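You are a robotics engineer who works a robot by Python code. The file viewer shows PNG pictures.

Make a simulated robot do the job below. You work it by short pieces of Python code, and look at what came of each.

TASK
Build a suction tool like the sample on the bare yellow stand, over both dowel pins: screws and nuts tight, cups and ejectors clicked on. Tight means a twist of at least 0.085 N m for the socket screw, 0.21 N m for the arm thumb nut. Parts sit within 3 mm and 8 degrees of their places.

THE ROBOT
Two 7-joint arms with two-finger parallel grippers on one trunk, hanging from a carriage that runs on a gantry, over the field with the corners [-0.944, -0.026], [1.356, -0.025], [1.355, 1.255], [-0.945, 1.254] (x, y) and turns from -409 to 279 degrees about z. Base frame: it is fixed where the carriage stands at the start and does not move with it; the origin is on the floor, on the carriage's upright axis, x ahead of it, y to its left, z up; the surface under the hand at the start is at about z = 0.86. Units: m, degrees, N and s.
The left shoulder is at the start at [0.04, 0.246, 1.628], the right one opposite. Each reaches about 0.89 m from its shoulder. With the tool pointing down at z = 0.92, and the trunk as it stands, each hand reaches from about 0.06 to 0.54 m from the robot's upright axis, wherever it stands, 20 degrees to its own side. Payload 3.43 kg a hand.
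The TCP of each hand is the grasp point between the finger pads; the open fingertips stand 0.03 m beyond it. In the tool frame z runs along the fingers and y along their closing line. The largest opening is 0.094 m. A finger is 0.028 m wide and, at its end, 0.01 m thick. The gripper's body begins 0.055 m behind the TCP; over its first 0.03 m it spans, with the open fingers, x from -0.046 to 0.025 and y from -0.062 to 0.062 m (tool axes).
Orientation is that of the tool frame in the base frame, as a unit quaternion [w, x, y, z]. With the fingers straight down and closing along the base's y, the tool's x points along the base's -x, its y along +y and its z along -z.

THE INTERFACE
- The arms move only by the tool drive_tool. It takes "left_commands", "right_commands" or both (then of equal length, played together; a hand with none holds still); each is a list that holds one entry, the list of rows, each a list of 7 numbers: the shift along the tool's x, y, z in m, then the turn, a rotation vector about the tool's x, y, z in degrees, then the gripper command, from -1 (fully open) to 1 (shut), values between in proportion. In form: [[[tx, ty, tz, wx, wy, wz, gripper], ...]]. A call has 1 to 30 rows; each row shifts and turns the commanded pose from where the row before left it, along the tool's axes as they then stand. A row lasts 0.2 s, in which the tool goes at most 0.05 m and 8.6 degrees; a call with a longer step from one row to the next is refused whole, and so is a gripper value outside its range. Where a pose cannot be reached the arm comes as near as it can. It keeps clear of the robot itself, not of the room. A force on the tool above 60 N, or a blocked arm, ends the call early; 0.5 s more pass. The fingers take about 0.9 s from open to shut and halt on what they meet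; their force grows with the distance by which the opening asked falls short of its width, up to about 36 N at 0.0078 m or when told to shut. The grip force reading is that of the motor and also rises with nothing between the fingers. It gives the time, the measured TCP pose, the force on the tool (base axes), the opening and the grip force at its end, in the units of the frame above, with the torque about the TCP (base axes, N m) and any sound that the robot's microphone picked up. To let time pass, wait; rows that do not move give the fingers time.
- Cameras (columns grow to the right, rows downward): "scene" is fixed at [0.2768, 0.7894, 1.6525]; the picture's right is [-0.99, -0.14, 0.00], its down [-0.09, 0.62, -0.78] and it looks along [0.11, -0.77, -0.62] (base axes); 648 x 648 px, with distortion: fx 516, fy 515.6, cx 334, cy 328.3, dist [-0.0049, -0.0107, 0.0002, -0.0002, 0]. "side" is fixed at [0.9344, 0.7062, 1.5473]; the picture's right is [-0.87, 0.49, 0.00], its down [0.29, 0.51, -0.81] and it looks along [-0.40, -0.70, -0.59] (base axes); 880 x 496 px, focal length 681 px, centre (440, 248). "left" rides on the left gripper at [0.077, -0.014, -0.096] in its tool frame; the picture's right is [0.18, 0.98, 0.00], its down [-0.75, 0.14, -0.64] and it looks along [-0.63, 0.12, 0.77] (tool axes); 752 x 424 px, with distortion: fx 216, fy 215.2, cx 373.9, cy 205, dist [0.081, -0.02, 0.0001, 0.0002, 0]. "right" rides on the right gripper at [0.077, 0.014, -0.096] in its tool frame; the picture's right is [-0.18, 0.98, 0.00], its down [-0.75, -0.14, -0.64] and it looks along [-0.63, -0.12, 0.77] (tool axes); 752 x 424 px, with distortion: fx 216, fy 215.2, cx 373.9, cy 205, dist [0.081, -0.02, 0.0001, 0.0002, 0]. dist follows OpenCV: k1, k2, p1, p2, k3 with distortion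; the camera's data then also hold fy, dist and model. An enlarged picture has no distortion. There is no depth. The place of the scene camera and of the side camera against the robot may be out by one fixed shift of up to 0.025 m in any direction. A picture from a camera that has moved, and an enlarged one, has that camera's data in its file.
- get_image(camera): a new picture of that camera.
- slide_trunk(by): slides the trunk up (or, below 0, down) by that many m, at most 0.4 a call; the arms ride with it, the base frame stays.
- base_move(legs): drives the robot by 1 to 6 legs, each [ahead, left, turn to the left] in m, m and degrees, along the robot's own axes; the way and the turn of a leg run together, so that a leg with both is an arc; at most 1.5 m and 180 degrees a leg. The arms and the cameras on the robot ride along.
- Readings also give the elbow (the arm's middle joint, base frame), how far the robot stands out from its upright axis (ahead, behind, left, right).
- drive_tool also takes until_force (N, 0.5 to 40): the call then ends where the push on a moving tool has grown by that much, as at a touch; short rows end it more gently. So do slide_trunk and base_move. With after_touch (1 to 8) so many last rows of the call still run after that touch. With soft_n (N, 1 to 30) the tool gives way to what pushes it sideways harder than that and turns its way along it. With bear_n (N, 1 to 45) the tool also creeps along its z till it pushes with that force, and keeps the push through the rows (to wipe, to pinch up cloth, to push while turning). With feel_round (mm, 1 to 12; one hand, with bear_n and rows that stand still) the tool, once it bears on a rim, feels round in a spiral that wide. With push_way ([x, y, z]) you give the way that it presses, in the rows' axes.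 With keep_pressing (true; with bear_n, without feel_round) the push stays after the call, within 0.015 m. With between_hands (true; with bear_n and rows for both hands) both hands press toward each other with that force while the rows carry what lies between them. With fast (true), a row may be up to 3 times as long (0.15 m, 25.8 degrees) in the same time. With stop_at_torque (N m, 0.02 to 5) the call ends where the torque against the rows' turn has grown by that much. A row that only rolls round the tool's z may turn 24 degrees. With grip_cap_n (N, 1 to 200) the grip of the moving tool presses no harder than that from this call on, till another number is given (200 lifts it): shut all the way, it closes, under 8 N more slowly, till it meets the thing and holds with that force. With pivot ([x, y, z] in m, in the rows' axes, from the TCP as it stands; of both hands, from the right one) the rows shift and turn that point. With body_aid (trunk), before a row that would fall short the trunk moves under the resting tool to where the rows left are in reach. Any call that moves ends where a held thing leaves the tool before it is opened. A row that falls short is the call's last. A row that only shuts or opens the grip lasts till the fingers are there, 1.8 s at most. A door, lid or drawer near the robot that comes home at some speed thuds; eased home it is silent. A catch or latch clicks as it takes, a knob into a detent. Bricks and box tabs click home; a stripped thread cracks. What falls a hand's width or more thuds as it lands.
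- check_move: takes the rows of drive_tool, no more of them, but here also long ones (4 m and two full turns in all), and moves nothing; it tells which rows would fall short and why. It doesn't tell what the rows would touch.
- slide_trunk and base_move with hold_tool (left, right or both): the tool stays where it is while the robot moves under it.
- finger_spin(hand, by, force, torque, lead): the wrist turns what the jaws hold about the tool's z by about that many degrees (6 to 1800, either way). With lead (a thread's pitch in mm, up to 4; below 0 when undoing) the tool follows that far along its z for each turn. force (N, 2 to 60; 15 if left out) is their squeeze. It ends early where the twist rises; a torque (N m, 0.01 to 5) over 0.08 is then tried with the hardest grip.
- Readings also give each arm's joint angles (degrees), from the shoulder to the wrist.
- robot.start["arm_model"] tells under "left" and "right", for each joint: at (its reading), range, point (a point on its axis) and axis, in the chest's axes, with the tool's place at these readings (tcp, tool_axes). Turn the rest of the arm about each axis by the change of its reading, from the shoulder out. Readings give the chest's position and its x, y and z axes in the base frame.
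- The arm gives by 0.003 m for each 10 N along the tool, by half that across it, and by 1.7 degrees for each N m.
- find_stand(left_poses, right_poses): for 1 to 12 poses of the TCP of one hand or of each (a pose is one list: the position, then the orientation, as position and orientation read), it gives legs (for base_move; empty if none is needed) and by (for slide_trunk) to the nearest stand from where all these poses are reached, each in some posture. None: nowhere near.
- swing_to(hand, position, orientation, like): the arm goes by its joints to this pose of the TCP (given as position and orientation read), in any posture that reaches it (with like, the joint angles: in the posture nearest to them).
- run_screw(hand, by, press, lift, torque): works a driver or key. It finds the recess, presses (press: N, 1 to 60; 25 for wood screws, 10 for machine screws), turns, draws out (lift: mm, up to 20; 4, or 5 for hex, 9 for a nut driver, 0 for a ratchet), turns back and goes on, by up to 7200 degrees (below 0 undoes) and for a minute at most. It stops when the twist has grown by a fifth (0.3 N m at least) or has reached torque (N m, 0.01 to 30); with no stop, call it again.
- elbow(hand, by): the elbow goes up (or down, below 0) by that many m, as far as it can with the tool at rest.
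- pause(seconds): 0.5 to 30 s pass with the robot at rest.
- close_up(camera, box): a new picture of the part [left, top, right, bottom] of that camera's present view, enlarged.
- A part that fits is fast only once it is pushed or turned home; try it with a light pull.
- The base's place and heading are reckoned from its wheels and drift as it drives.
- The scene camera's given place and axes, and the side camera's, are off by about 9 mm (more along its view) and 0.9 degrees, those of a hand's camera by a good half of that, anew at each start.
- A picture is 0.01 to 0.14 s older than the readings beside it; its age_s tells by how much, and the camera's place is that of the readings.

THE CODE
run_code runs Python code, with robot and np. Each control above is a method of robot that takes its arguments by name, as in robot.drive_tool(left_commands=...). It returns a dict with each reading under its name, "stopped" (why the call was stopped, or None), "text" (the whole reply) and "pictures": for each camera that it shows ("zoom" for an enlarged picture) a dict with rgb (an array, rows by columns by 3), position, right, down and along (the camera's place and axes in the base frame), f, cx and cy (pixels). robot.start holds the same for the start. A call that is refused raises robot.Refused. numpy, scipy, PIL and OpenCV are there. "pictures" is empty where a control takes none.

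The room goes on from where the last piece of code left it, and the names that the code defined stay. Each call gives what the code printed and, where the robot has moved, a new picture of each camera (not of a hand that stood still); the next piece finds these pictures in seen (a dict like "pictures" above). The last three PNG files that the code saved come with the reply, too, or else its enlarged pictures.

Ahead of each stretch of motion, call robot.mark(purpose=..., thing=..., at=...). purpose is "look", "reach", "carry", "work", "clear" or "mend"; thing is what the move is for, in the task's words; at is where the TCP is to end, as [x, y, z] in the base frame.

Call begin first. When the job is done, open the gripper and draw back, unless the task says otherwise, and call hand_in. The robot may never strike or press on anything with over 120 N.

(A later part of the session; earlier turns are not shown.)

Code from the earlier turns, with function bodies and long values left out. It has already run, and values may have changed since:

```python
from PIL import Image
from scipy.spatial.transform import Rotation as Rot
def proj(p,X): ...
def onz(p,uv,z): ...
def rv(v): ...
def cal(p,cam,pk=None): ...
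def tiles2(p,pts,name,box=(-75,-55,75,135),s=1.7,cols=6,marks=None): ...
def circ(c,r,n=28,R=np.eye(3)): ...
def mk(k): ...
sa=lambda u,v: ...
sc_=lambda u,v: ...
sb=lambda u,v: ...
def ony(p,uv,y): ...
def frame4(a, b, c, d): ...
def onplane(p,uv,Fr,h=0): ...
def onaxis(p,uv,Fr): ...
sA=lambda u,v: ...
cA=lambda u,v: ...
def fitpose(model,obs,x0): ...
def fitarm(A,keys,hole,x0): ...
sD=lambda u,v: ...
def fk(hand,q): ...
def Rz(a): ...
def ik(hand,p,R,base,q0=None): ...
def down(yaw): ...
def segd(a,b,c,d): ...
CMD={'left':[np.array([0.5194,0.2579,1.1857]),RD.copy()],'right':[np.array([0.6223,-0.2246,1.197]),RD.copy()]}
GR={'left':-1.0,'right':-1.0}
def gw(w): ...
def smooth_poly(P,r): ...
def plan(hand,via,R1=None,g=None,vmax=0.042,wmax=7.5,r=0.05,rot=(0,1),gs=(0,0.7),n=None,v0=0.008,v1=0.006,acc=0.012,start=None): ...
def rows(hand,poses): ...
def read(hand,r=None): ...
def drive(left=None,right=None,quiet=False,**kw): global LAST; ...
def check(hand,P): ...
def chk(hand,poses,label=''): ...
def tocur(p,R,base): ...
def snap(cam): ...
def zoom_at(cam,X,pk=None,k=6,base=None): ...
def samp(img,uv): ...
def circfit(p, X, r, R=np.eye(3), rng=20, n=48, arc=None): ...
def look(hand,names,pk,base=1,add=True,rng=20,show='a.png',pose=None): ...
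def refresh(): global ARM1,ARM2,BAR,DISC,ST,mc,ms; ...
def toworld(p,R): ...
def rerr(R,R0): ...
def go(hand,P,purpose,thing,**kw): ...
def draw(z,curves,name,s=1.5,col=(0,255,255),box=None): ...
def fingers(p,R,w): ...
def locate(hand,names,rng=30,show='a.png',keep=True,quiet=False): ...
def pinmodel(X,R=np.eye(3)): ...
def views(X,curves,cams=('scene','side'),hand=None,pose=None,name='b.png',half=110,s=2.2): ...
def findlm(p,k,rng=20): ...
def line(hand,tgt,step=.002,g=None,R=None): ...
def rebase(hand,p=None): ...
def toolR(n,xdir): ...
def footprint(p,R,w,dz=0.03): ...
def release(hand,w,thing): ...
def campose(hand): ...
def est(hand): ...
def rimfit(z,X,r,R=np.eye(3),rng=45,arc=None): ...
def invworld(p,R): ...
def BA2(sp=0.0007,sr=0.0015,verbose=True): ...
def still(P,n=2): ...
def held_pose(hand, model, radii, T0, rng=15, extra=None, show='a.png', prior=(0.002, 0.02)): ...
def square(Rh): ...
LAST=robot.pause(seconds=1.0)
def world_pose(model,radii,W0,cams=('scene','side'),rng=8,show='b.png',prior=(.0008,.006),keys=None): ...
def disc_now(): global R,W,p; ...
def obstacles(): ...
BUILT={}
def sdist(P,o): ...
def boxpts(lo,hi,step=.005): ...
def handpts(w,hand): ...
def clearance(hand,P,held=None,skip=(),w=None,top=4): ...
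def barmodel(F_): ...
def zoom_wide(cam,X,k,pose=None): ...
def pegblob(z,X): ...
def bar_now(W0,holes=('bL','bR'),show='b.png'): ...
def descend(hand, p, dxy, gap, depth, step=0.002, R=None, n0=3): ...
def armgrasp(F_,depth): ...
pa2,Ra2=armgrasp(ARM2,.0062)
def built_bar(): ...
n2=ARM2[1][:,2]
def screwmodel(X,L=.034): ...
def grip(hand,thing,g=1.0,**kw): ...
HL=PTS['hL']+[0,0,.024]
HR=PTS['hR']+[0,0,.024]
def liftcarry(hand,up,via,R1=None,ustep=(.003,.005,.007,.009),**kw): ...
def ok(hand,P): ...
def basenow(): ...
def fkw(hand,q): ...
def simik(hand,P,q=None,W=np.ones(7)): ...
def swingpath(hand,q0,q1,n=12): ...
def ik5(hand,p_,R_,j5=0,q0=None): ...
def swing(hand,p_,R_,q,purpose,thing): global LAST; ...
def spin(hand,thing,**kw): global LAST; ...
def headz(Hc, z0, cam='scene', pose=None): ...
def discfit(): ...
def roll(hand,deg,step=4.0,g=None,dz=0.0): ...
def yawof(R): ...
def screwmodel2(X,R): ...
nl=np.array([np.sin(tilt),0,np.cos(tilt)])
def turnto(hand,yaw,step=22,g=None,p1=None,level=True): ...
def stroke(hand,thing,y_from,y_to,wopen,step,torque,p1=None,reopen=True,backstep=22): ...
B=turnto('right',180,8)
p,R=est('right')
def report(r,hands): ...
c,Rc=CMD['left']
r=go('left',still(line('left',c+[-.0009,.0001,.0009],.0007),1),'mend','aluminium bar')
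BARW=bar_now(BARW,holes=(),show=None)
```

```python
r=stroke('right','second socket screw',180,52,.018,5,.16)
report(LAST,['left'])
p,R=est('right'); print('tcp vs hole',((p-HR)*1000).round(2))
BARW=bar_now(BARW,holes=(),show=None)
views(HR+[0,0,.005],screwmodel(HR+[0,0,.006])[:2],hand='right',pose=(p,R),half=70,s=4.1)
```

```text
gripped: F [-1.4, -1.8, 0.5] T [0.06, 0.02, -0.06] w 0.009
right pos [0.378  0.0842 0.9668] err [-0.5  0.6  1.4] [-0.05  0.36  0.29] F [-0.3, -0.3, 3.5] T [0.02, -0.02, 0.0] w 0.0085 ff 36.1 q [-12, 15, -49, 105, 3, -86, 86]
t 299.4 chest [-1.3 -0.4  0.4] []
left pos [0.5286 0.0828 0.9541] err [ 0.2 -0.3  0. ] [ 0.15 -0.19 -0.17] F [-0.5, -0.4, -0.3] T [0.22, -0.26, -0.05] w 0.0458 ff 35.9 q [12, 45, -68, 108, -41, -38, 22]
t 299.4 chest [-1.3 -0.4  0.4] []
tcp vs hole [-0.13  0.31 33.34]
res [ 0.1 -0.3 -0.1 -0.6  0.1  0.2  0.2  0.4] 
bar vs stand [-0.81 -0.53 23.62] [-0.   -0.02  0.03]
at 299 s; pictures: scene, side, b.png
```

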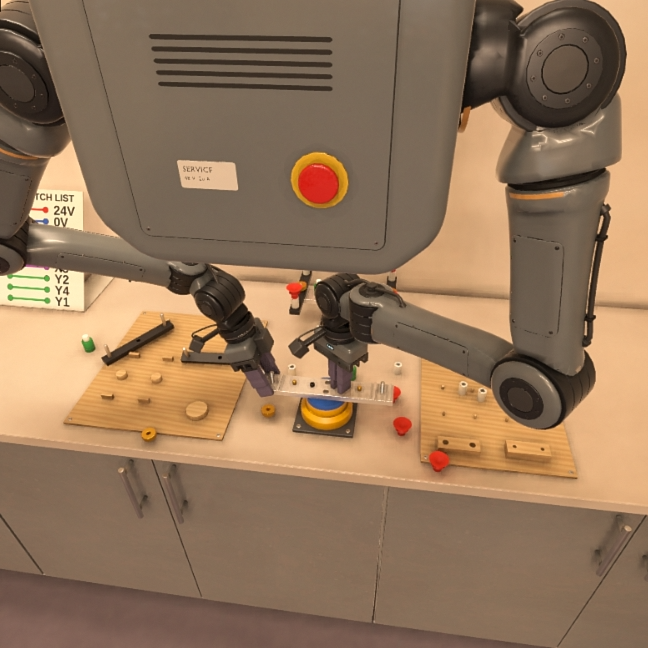

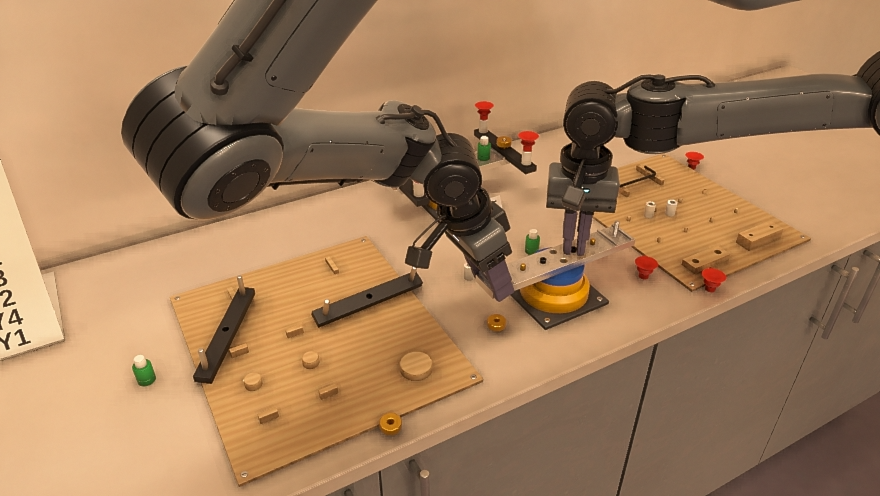

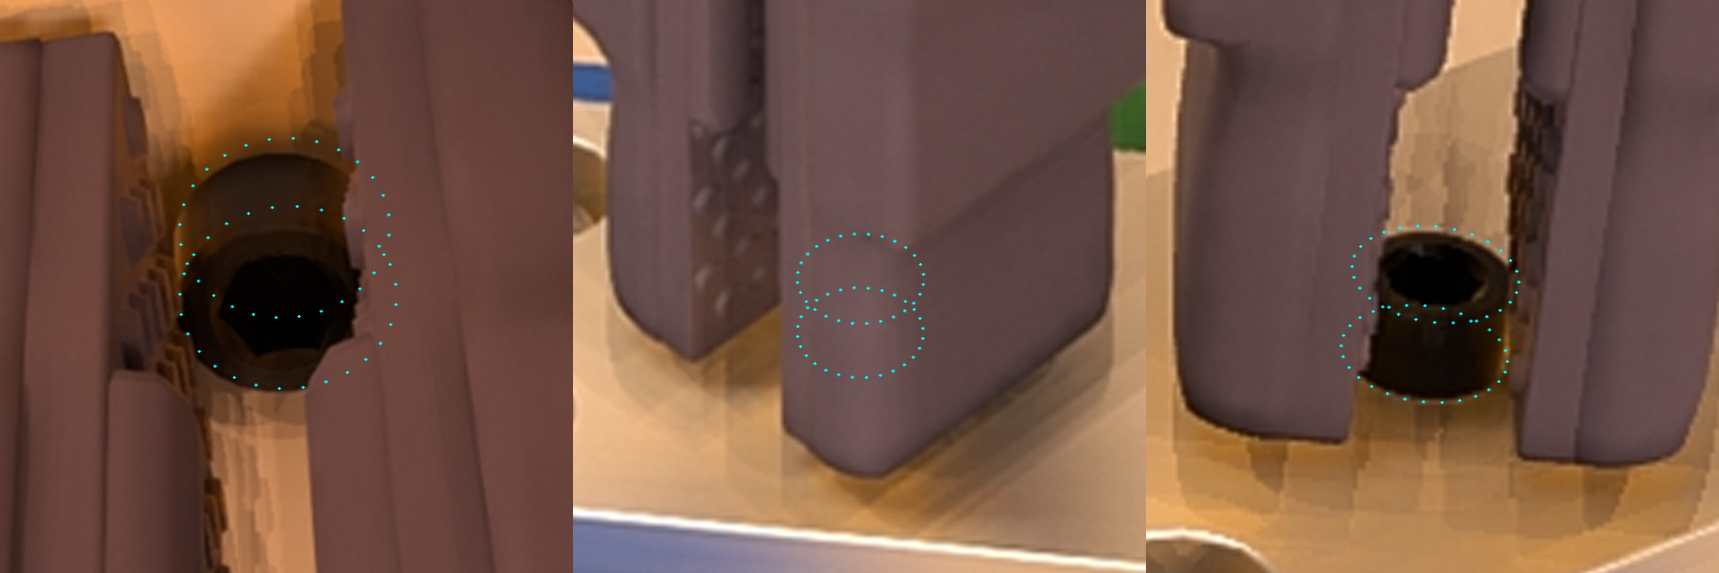

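```python
print('head',headz(HR,.006,'side'))
r=stroke('right','second socket screw',180,52,.018,5,.16,p1=CMD['right'][0]+[0,0,-.0008])
report(LAST,['left'])
p,R=est('right'); print('tcp vs hole',((p-HR)*1000).round(2),'head',headz(HR,.006,'side'),headz(HR,.006))
BARW=bar_now(BARW,holes=(),show=None)
views(HR+[0,0,.005],screwmodel(HR+[0,0,.006])[:2],hand='right',pose=(p,R),half=70,s=4.1)
```

```text
head 5.75
  gripped: F [-0.7, 1.4, 1.3] T [0.04, -0.02, 0.0] w 0.0087
right pos [0.3783 0.0824 0.9637] err [-0.2 -1.2 -0.9] [-0.1   0.46  0.44] F [0.1, 0.6, 0.8] T [0.03, -0.05, 0.11] w 0.0086 ff 35.6 q [-12, 15, -50, 105, 4, -86, 85]
t 308.9 chest [-1.3 -0.5  0. ] []
left pos [0.5286 0.0826 0.9542] err [ 0.2 -0.5  0.1] [ 0.02 -0.3  -0.26] F [-1.2, 0.0, 2.0] T [0.27, -0.22, -0.05] w 0.0458 ff 35.4 q [12, 45, -68, 108, -41, -39, 22]
t 308.9 chest [-1.3 -0.5  0. ] []
tcp vs hole [-0.09 -1.32 31.2 ] head 5.55 5.85
res [ 0.  -0.4  0.  -0.6  0.1  0.3  0.1  0.4] 
bar vs stand [-0.79 -0.55 23.62] [-0.   -0.06 -0.05]
at 309 s; pictures: scene, side, b.png
```

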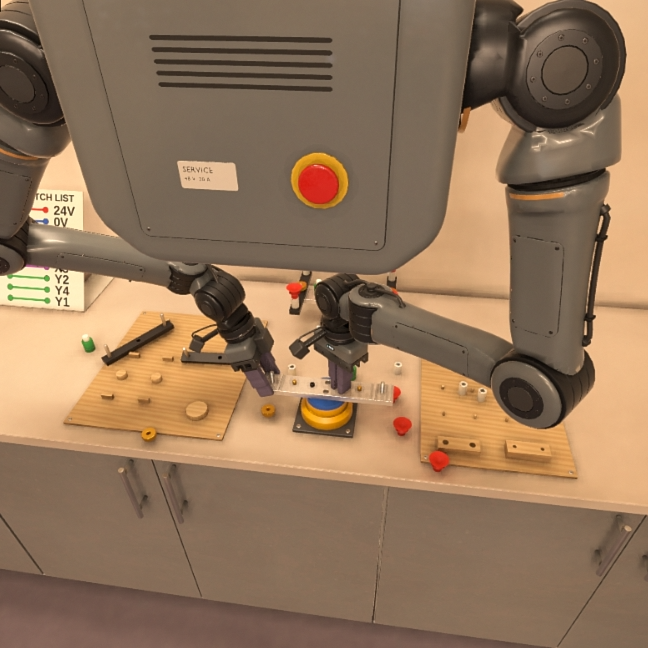

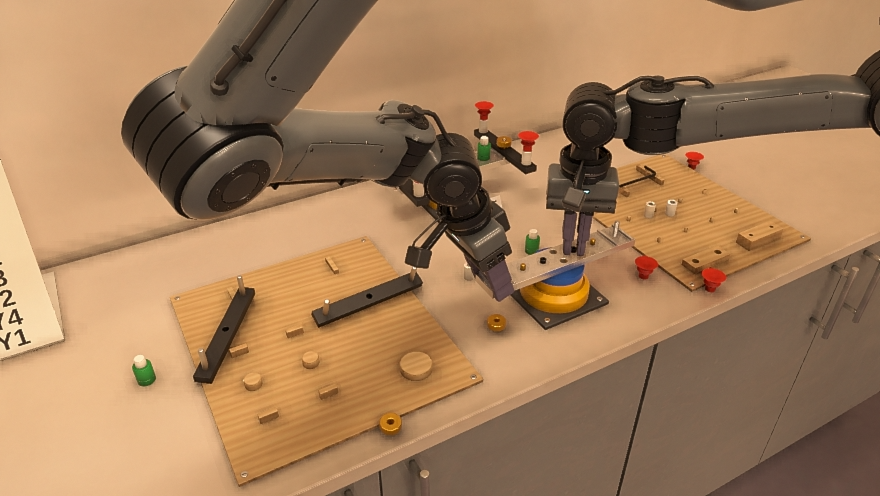

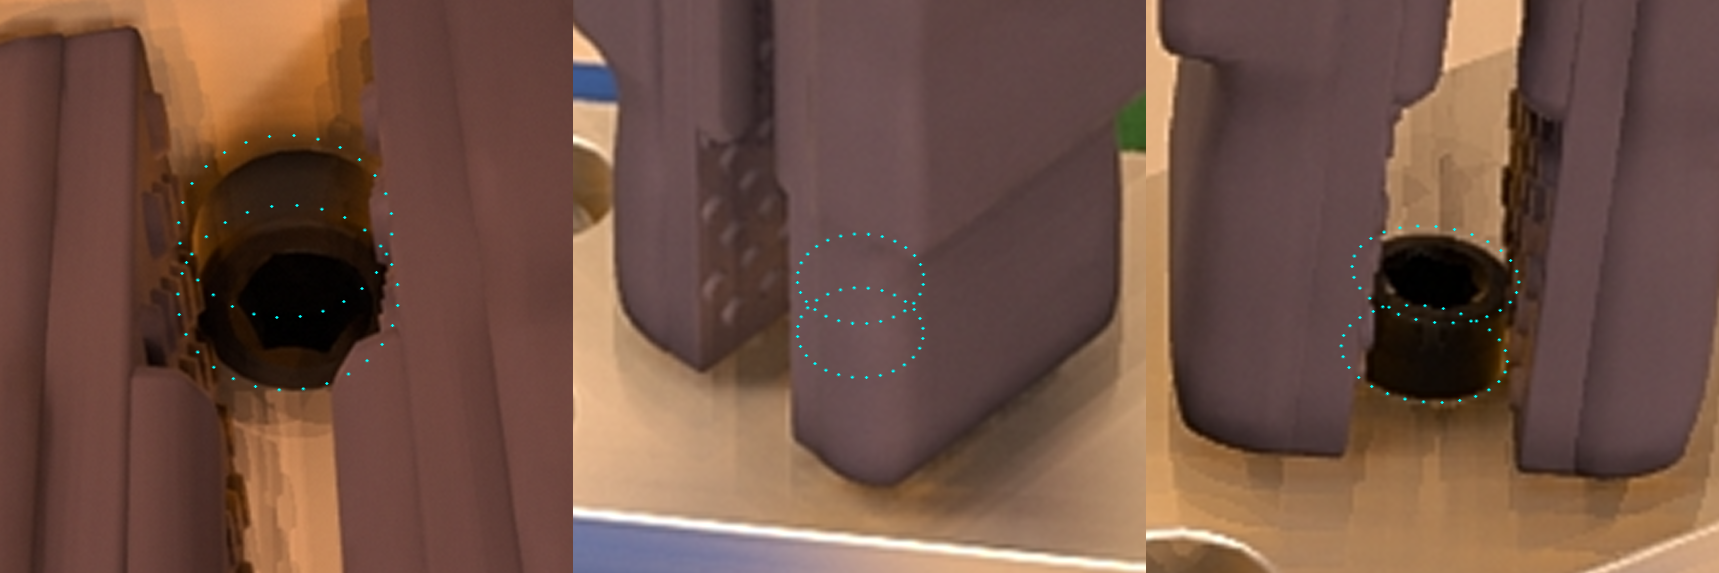

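```python
def twist(hand,n=5):
    global LAST
    T=[]
    for i in range(n):
        LAST=robot.pause(seconds=.5); T.append(LAST[hand+'_torque'][2])
    print('twist',T,round(float(np.mean(T)),3)); return float(np.mean(T))
def hexview(hand,Hc,name=None,pose=None):
    # the head seen square from above, in base axes
    pose=pose or est(hand); X=Hc+[0,0,.0056]; z=zoom_at(hand,X,pose); uv,ok_,e=circfit(z,X,.0046,rng=22); X=onz(z,uv,X[2])
    g=np.linspace(-.006,.006,360); P=X+np.stack(list(np.meshgrid(-g,g))+[np.zeros((360,360))],-1)
    im=samp(z['rgb'].astype(float),proj(z,P)); im=np.clip((im/255)**.6*400,0,255).astype(np.uint8)
    if name: Image.fromarray(im).save(name)
    return im
twist('right',4)
H0=hexview('right',HR,'a.png')
```

```text
twist [0.04, -0.04, -0.02, 0.01] -0.003
at 311 s; pictures: scene, side, a.png
```

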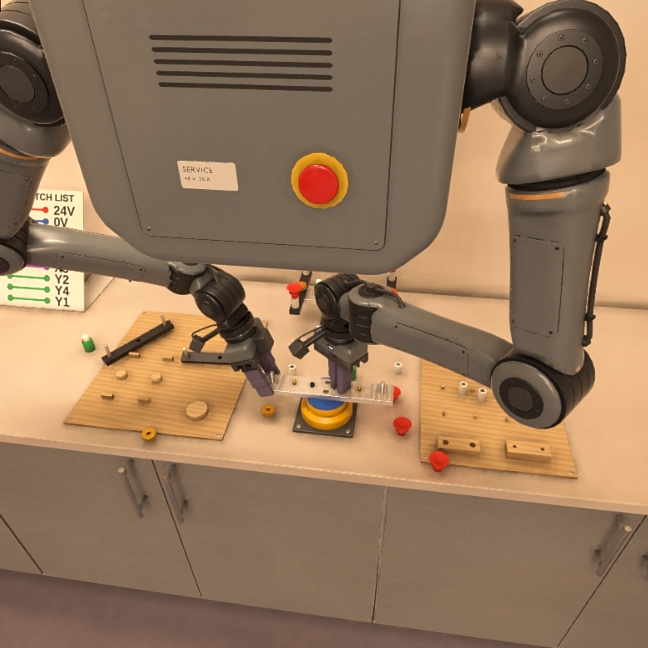

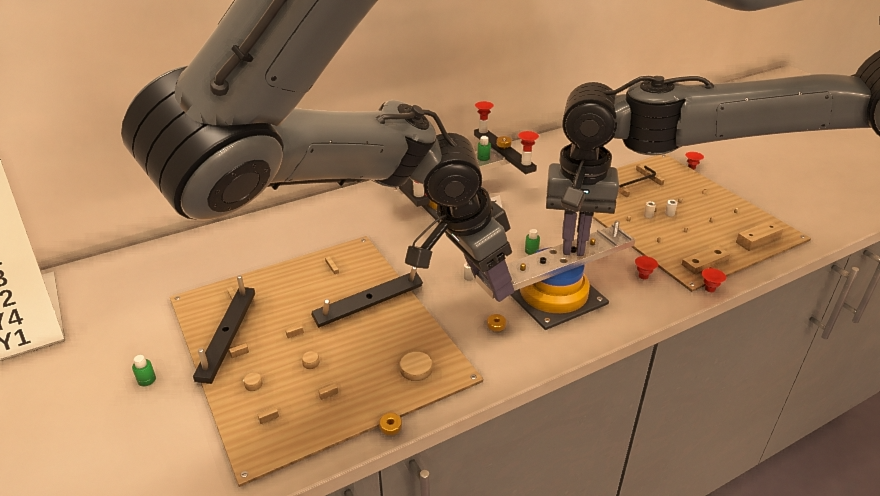

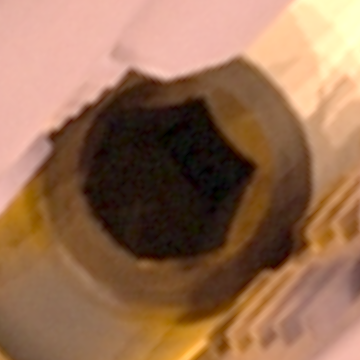

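```python
y0=yawof(est('right')[1])
r=go('right',turnto('right',36,4,level=False),'work','second socket screw',stop_at_torque=.12)
y1=yawof(est('right')[1]); print(y0,y1); 
if r['stopped']: CMD['right'][1]=down(y1)
H1=hexview('right',HR); Image.fromarray(np.hstack([H0,H1])).resize((1440,720)).save('a.png')
```

```text
STOPPED: stopped in row 3 (right hand): the torque grew by the amount asked; the commanded pose is now the measured one
right pos [0.3782 0.0823 0.9637] err [-0.3 -1.3 -0.9] [-0.07  0.58 11.62] F [0.0, 0.4, -0.3] T [-0.03, 0.0, -0.02] w 0.0087 ff 35.9 q [-12, 15, -50, 105, 6, -86, 88]
t 311.9 chest [-1.3 -0.4 -0.1] []
52.15607343373066 47.56024629915342
at 312 s; pictures: scene, right, side, a.png
```

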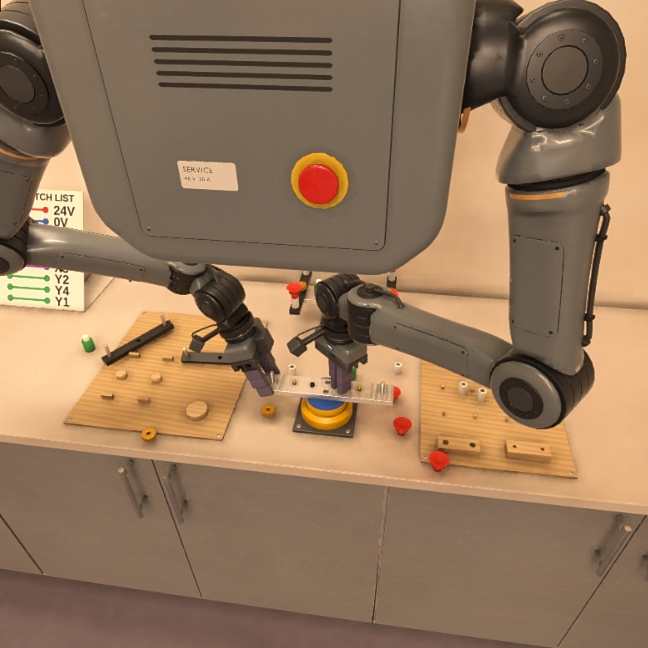

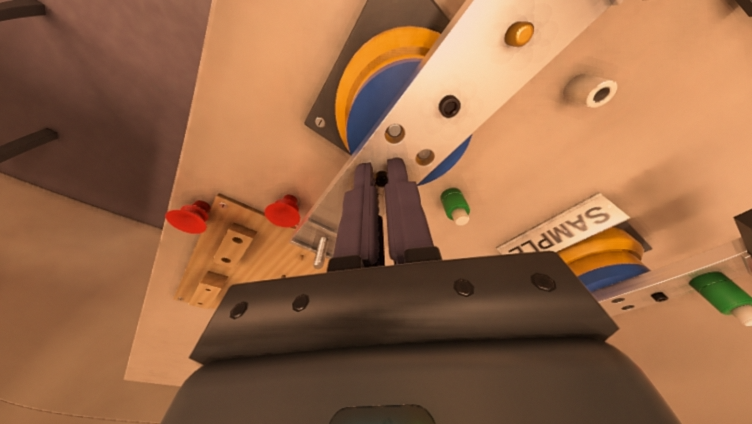

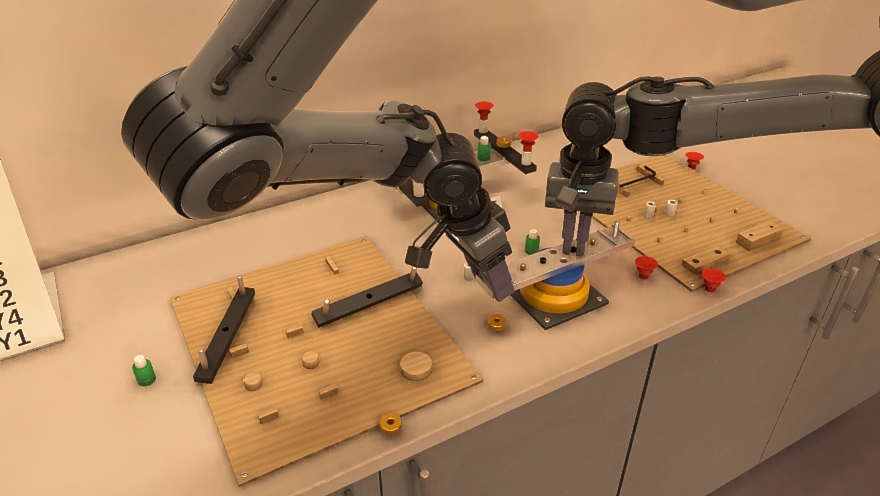

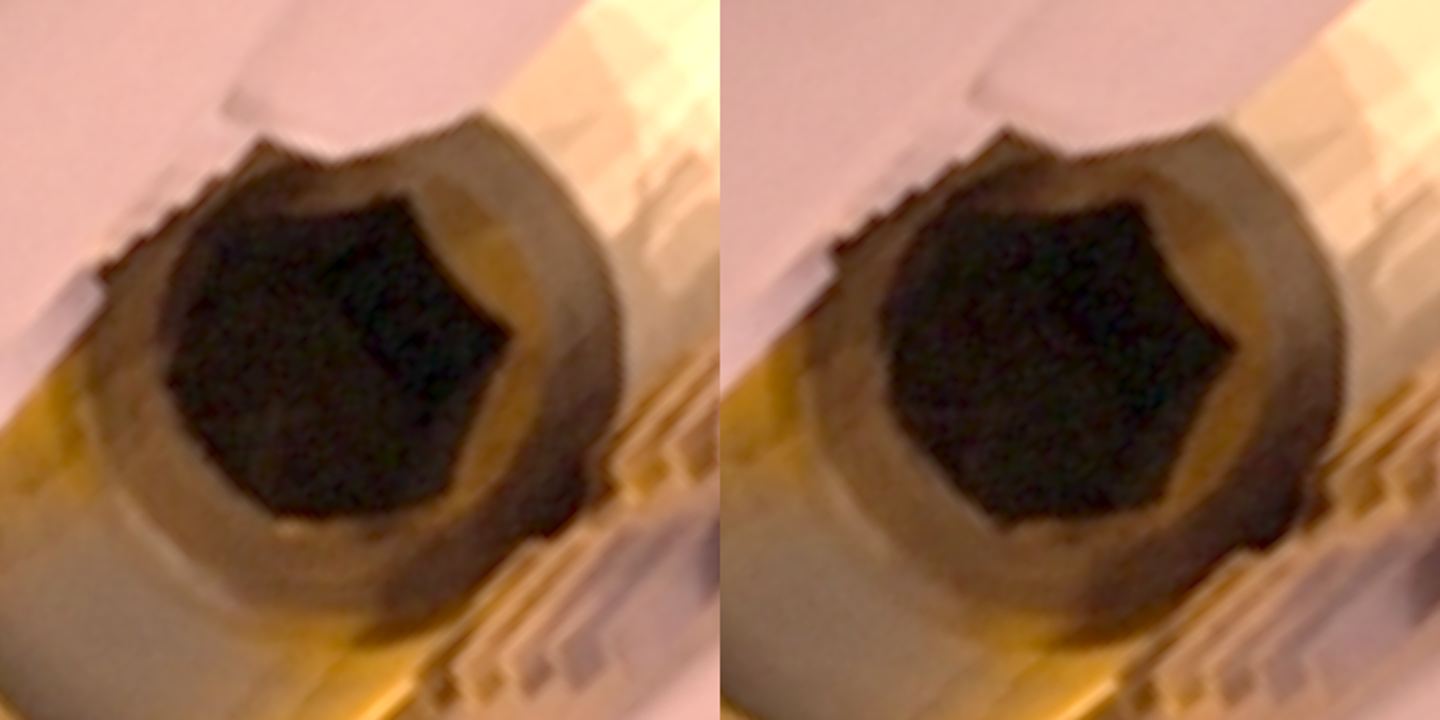

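```python
CMD['right']=list(est('right'))
r=go('right',turnto('right',20,4,level=False),'work','second socket screw',stop_at_torque=.15)
y2=yawof(est('right')[1]); print(y1,y2)
if r['stopped']: CMD['right']=list(est('right'))
H2=hexview('right',HR); Image.fromarray(np.hstack([H1,H2])).resize((1080,540)).save('a.png')
```

```text
right pos [0.3785 0.0827 0.9636] err [ 0.5 -0.6 -1.1] [ 0.14 -0.    0.23] F [-1.0, 1.4, 0.9] T [0.07, 0.06, 0.06] w 0.0087 ff 35.5 q [-12, 14, -52, 104, 20, -86, 104]
t 314.3 chest [-1.3 -0.2 -0.1] []
47.56024629915342 20.325411862234652
at 314 s; pictures: scene, right, side, a.png
```

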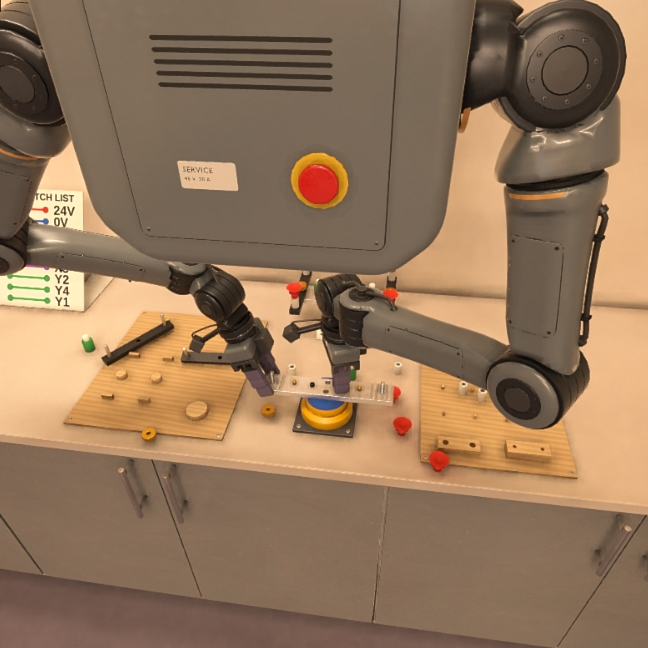

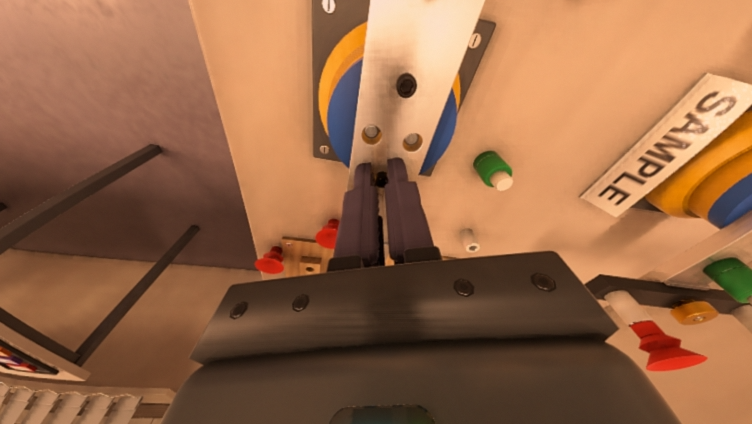

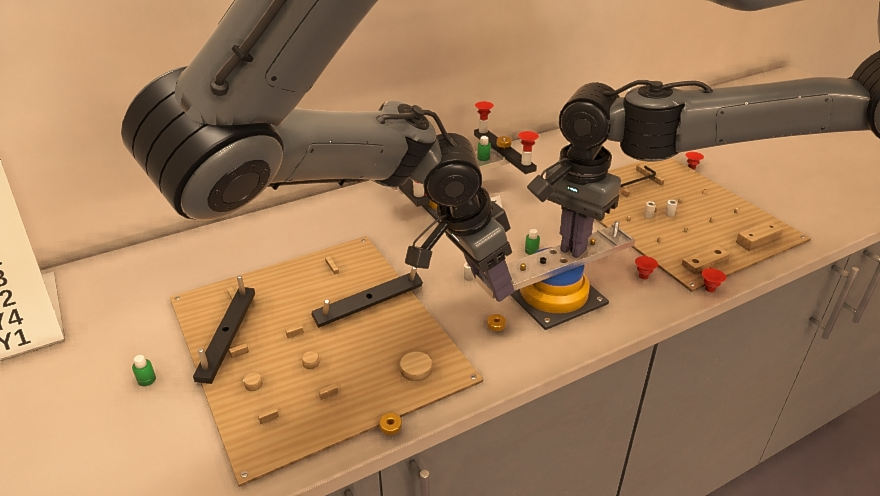

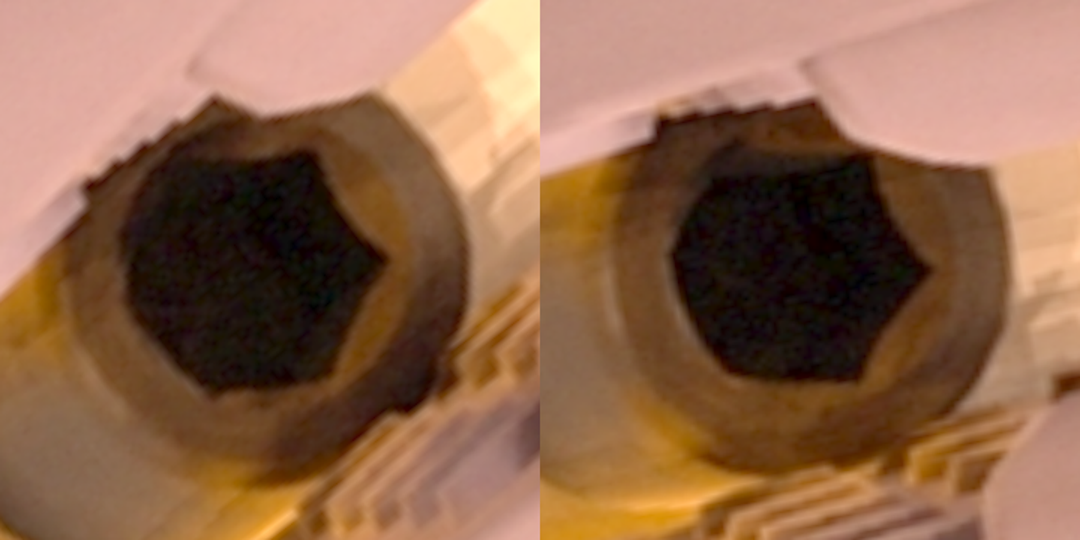

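```python
from PIL import Image
for c in ['scene','side','right']:
    r=robot.get_image(camera=c); Image.fromarray(r['pictures'][c]['rgb']).save(f'now_{c}.png')
```

```text
at 314 s; pictures: now_scene.png, now_side.png, now_right.png
```

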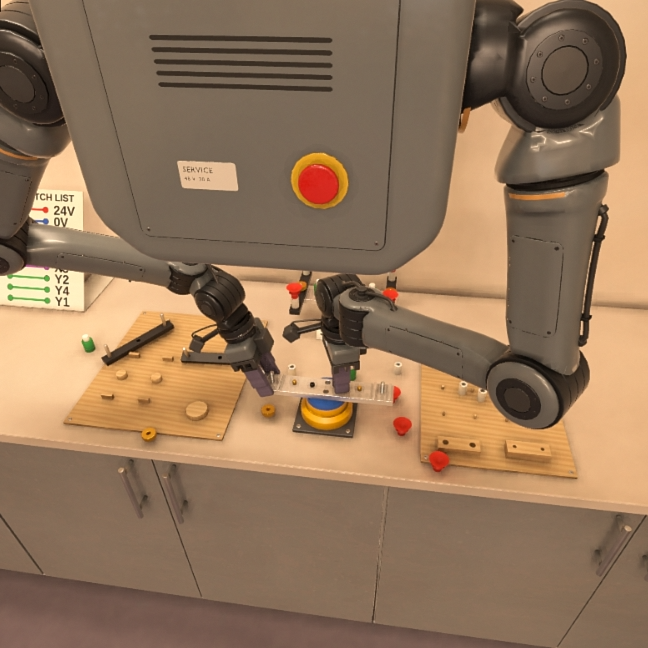

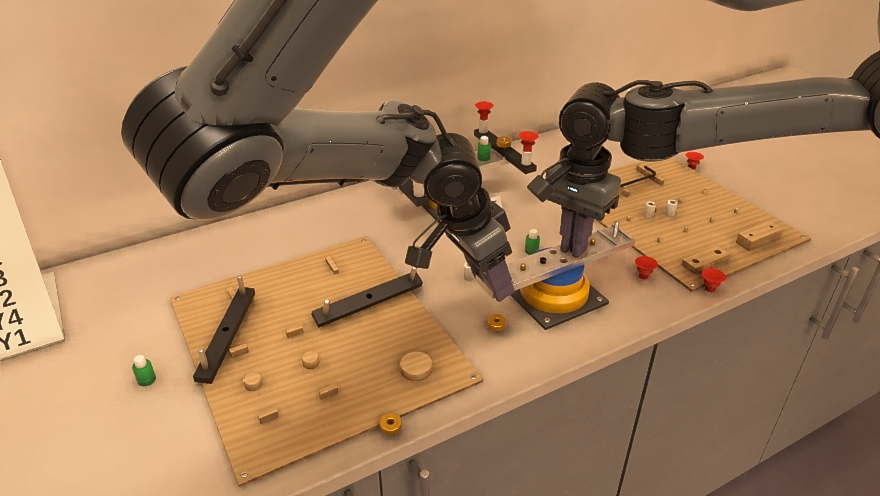

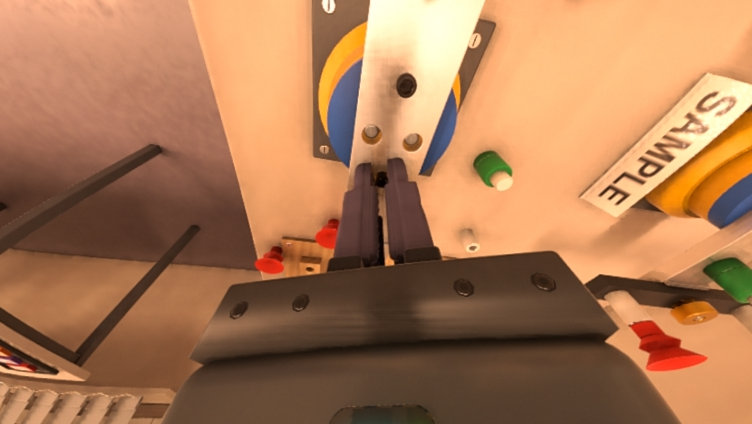

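```python
print(BUILT.keys()); print(nl)
built_bar()
pL,RL=CMD['left']; pR,RR=CMD['right']
g0=dict(GR)
GR['left']=gw(.064); GR['right']=gw(.018)
PL=plan('left',[pL+nl*.04,pa2+n2*.06,pa2+n2*.022],Ra2,g=gw(.031),r=.03,rot=(.18,.85),gs=(.25,.8),vmax=.03)
clearance('left',PL,skip=())
print(simik('left',PL)[::3].round().astype(int))
ok('left',PL)
GR.update(g0)
print(CMD['right'][0]-HR, toworld(*read('right'))[0]-HR)
```

```text
dict_keys(['mybar', 'stud1', 'peg1', 'stud-1', 'peg-1', 'screw1', 'screw2'])
[0.34202014 0.         0.93969262]
9 rows; clearance mm: [('mybar', np.float64(8.9), 0), ('arm2', np.float64(16.2), 8), ('LB', np.float64(20.3), 8), ('stud1', np.float64(23.6), 2)]
[[ 12  47 -67 111 -43 -39  24]
 [ 12  54 -66 115 -36 -46  20]
 [ 12  56 -74 109  -7 -54   0]]
9 every row is in reach
[-0.00016451 -0.00033409  0.03130673] [ 0.00032628 -0.00089613  0.03024141]
at 314 s; pictures: scene, side
```

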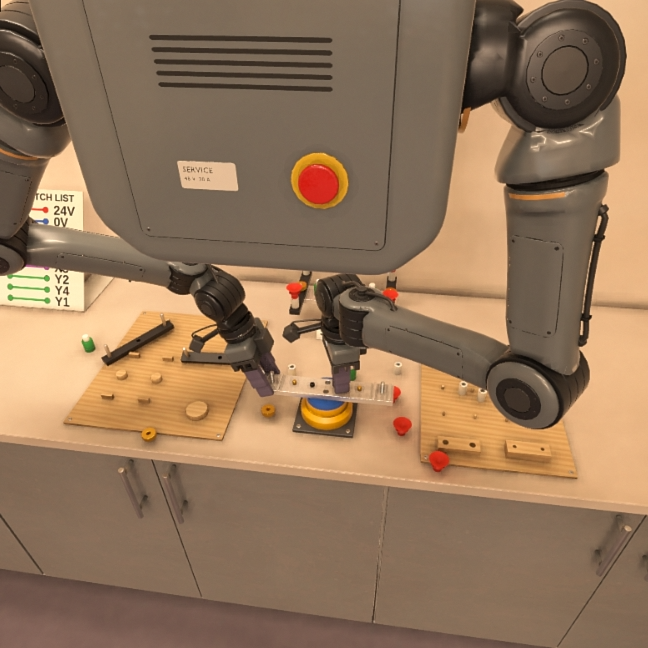

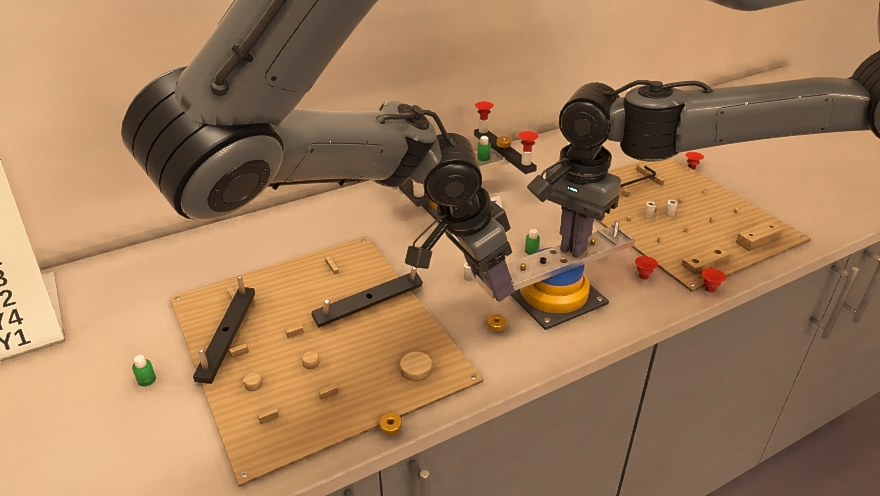

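```python
print('F right',LAST['right_wrist_force'],LAST['right_torque'],'left',LAST['left_wrist_force'])
pL,RL=CMD['left']; pR,RR=CMD['right']
robot.mark(purpose='clear',thing='aluminium bar and near socket screw',at=[round(float(x),4) for x in pL])
drive(left=[(pL,RL,gw(.064))],right=[(pR,RR,gw(.018))])
PL=plan('left',[pL+nl*.04,pa2+n2*.06,pa2+n2*.022],Ra2,g=gw(.031),r=.03,rot=(.18,.85),gs=(.25,.8),vmax=.022)
HLn=HL+[-.0003,-.0003,0]
N=21; PR=[]
for i in range(1,N+1):
    u=i/N; s=np.clip((u-.2)/.6,0,1); s=s*s*(3-2*s)
    up=min(1,i/3)*.010-np.clip((i-17)/4,0,1)*.010
    p=pR+(HLn+[0,0,.0318]-pR)*s+[0,0,up]
    PR.append((p,down(20+170*u),gw(.018)))
clearance('right',PR,skip=()); print(simik('right',PR)[::4].round().astype(int)); print(ok('right',PR),ok('left',PL))
```

```text
F right [-1.0, 1.4, 0.9] [0.07, 0.06, 0.06] left [0.5, -0.1, -0.1]
left pos [0.5285 0.0831 0.9542] err [0.1 0.  0.1] [ 0.06 -0.3  -0.03] F [0.47, -0.52, -0.2] T [-0.02, 0.02, -0.02] w 0.0637 ff 0.1 q [12, 45, -68, 108, -41, -39, 22]
right pos [0.3782 0.0836 0.9643] err [ 0.2  0.3 -0.4] [-0.2  -0.06 -0.11] F [-0.91, 0.85, -0.05] T [-0.02, 0.03, -0.01] w 0.0176 ff 0.1 q [-12, 14, -53, 104, 20, -86, 104]
t 315.0 chest [-1.2 -0.4 -0.1] []
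21 rows; clearance mm: [('mybar', np.float64(2.1), 20), ('screw1', np.float64(3.7), 18), ('screw2', np.float64(3.8), 0), ('peg-1', np.float64(9.5), 3)]
[[-12  14 -52 105  16 -86  99]
 [-13  15 -49 107   1 -87  79]
 [-11  13 -48 105 -13 -88  60]
 [ -8  10 -49 101 -28 -88  42]
 [ -5   7 -48  98 -42 -89  23]
 [ -1   7 -49  94 -57 -86   6]]
21 every row is in reach
11 every row is in reach
True True
at 315 s; pictures: scene, right, left, side
```

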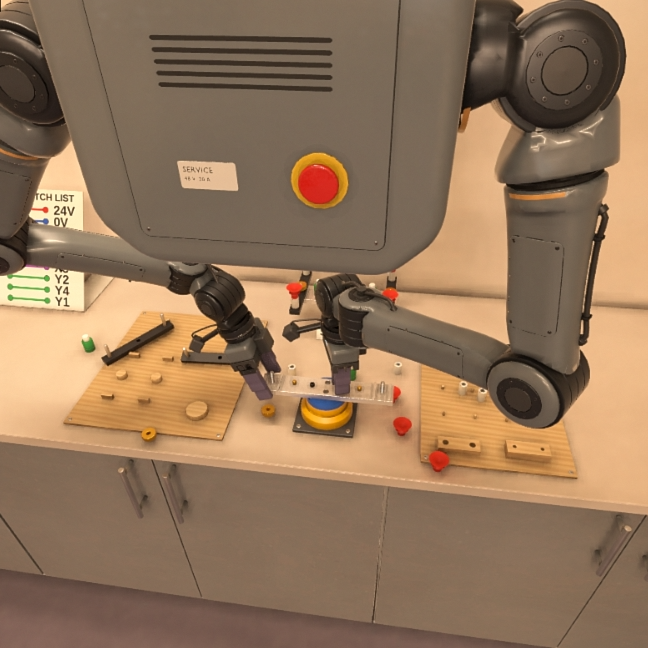

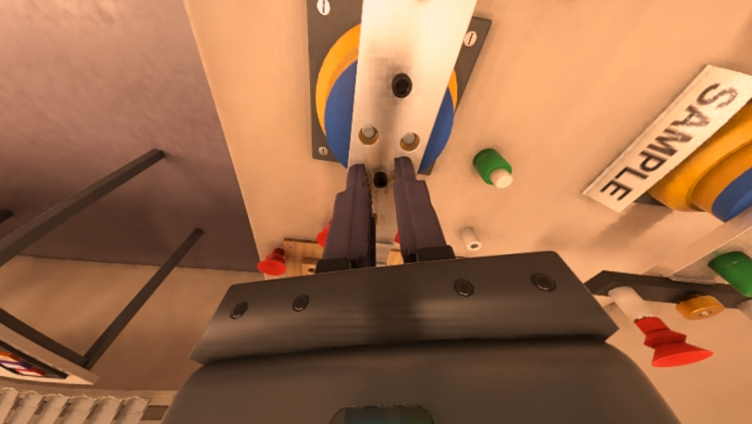

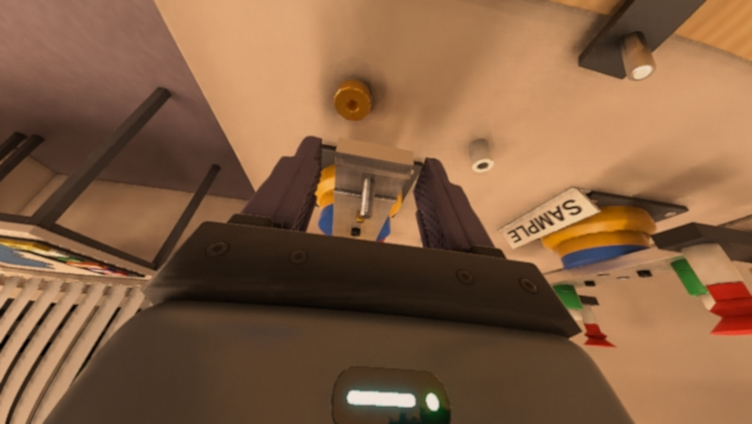

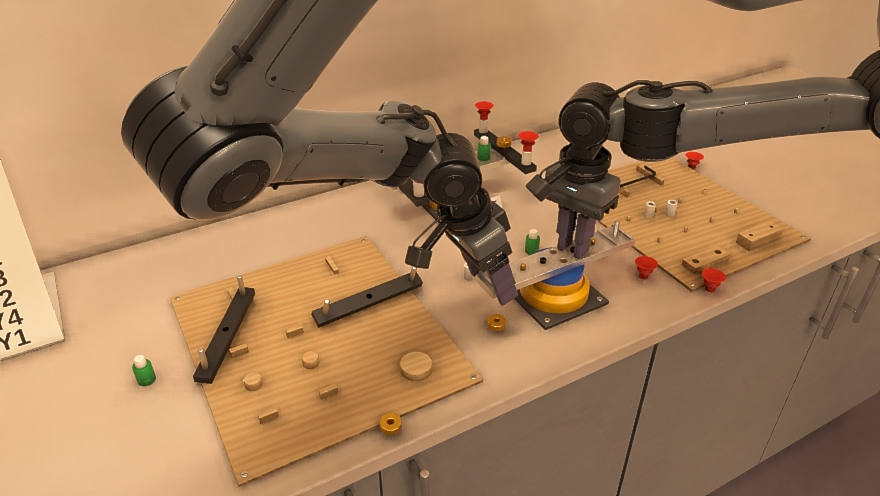

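```python
robot.mark(purpose='reach',thing='far socket screw (right hand), black arm (left hand)',at=[round(float(x),4) for x in PR[-1][0]])
drive(left=PL,right=still(PR,1))
pe=est('right'); print('est vs HL',((pe[0]-HL)*1000).round(2))
X=HL+[0,0,.006]; z=zoom_at('right',X,pe); uv,o_,e_=circfit(z,X,.0046,rng=25); Y=onz(z,uv,X[2]); print('head vs tcp',((Y-pe[0])*1000).round(2),o_,e_)
hexview('right',HL,'a.png')
W=bar_now(BARW)
```

```text
left pos [ 0.6643 -0.0104  0.9246] err [0.2 2.  1.5] [-0.05 -0.1  -0.15] F [-0.5, -0.1, 0.5] T [0.03, 0.0, 0.0] w 0.0308 ff 0.1 q [13, 52, -74, 102, -5, -51, -2]
right pos [0.4319 0.0836 0.9652] err [-2.   0.3  0.1] [-0.35  0.08 -0.17] F [0.6, -0.8, 0.1] T [0.0, -0.02, 0.04] w 0.0176 ff 0.2 q [-1, 8, -49, 94, -57, -85, 7]
t 319.9 chest [-1.3 -0.5 -0.1] []
est vs HL [-1.84  0.19 32.09]
head vs tcp [  1.77  -0.44 -26.09] 0.9375 1.1991544379833676
scene bL rej
scene bR rej
side bL rej
side bR rej
res [ 0.  -0.4  0.  -0.5  0.1  0.2  0.1  0.3] 
bar vs stand [-0.81 -0.53 23.58] [-0.   -0.05  0.06]
at 320 s; pictures: scene, right, left, side, a.png, b.png
```

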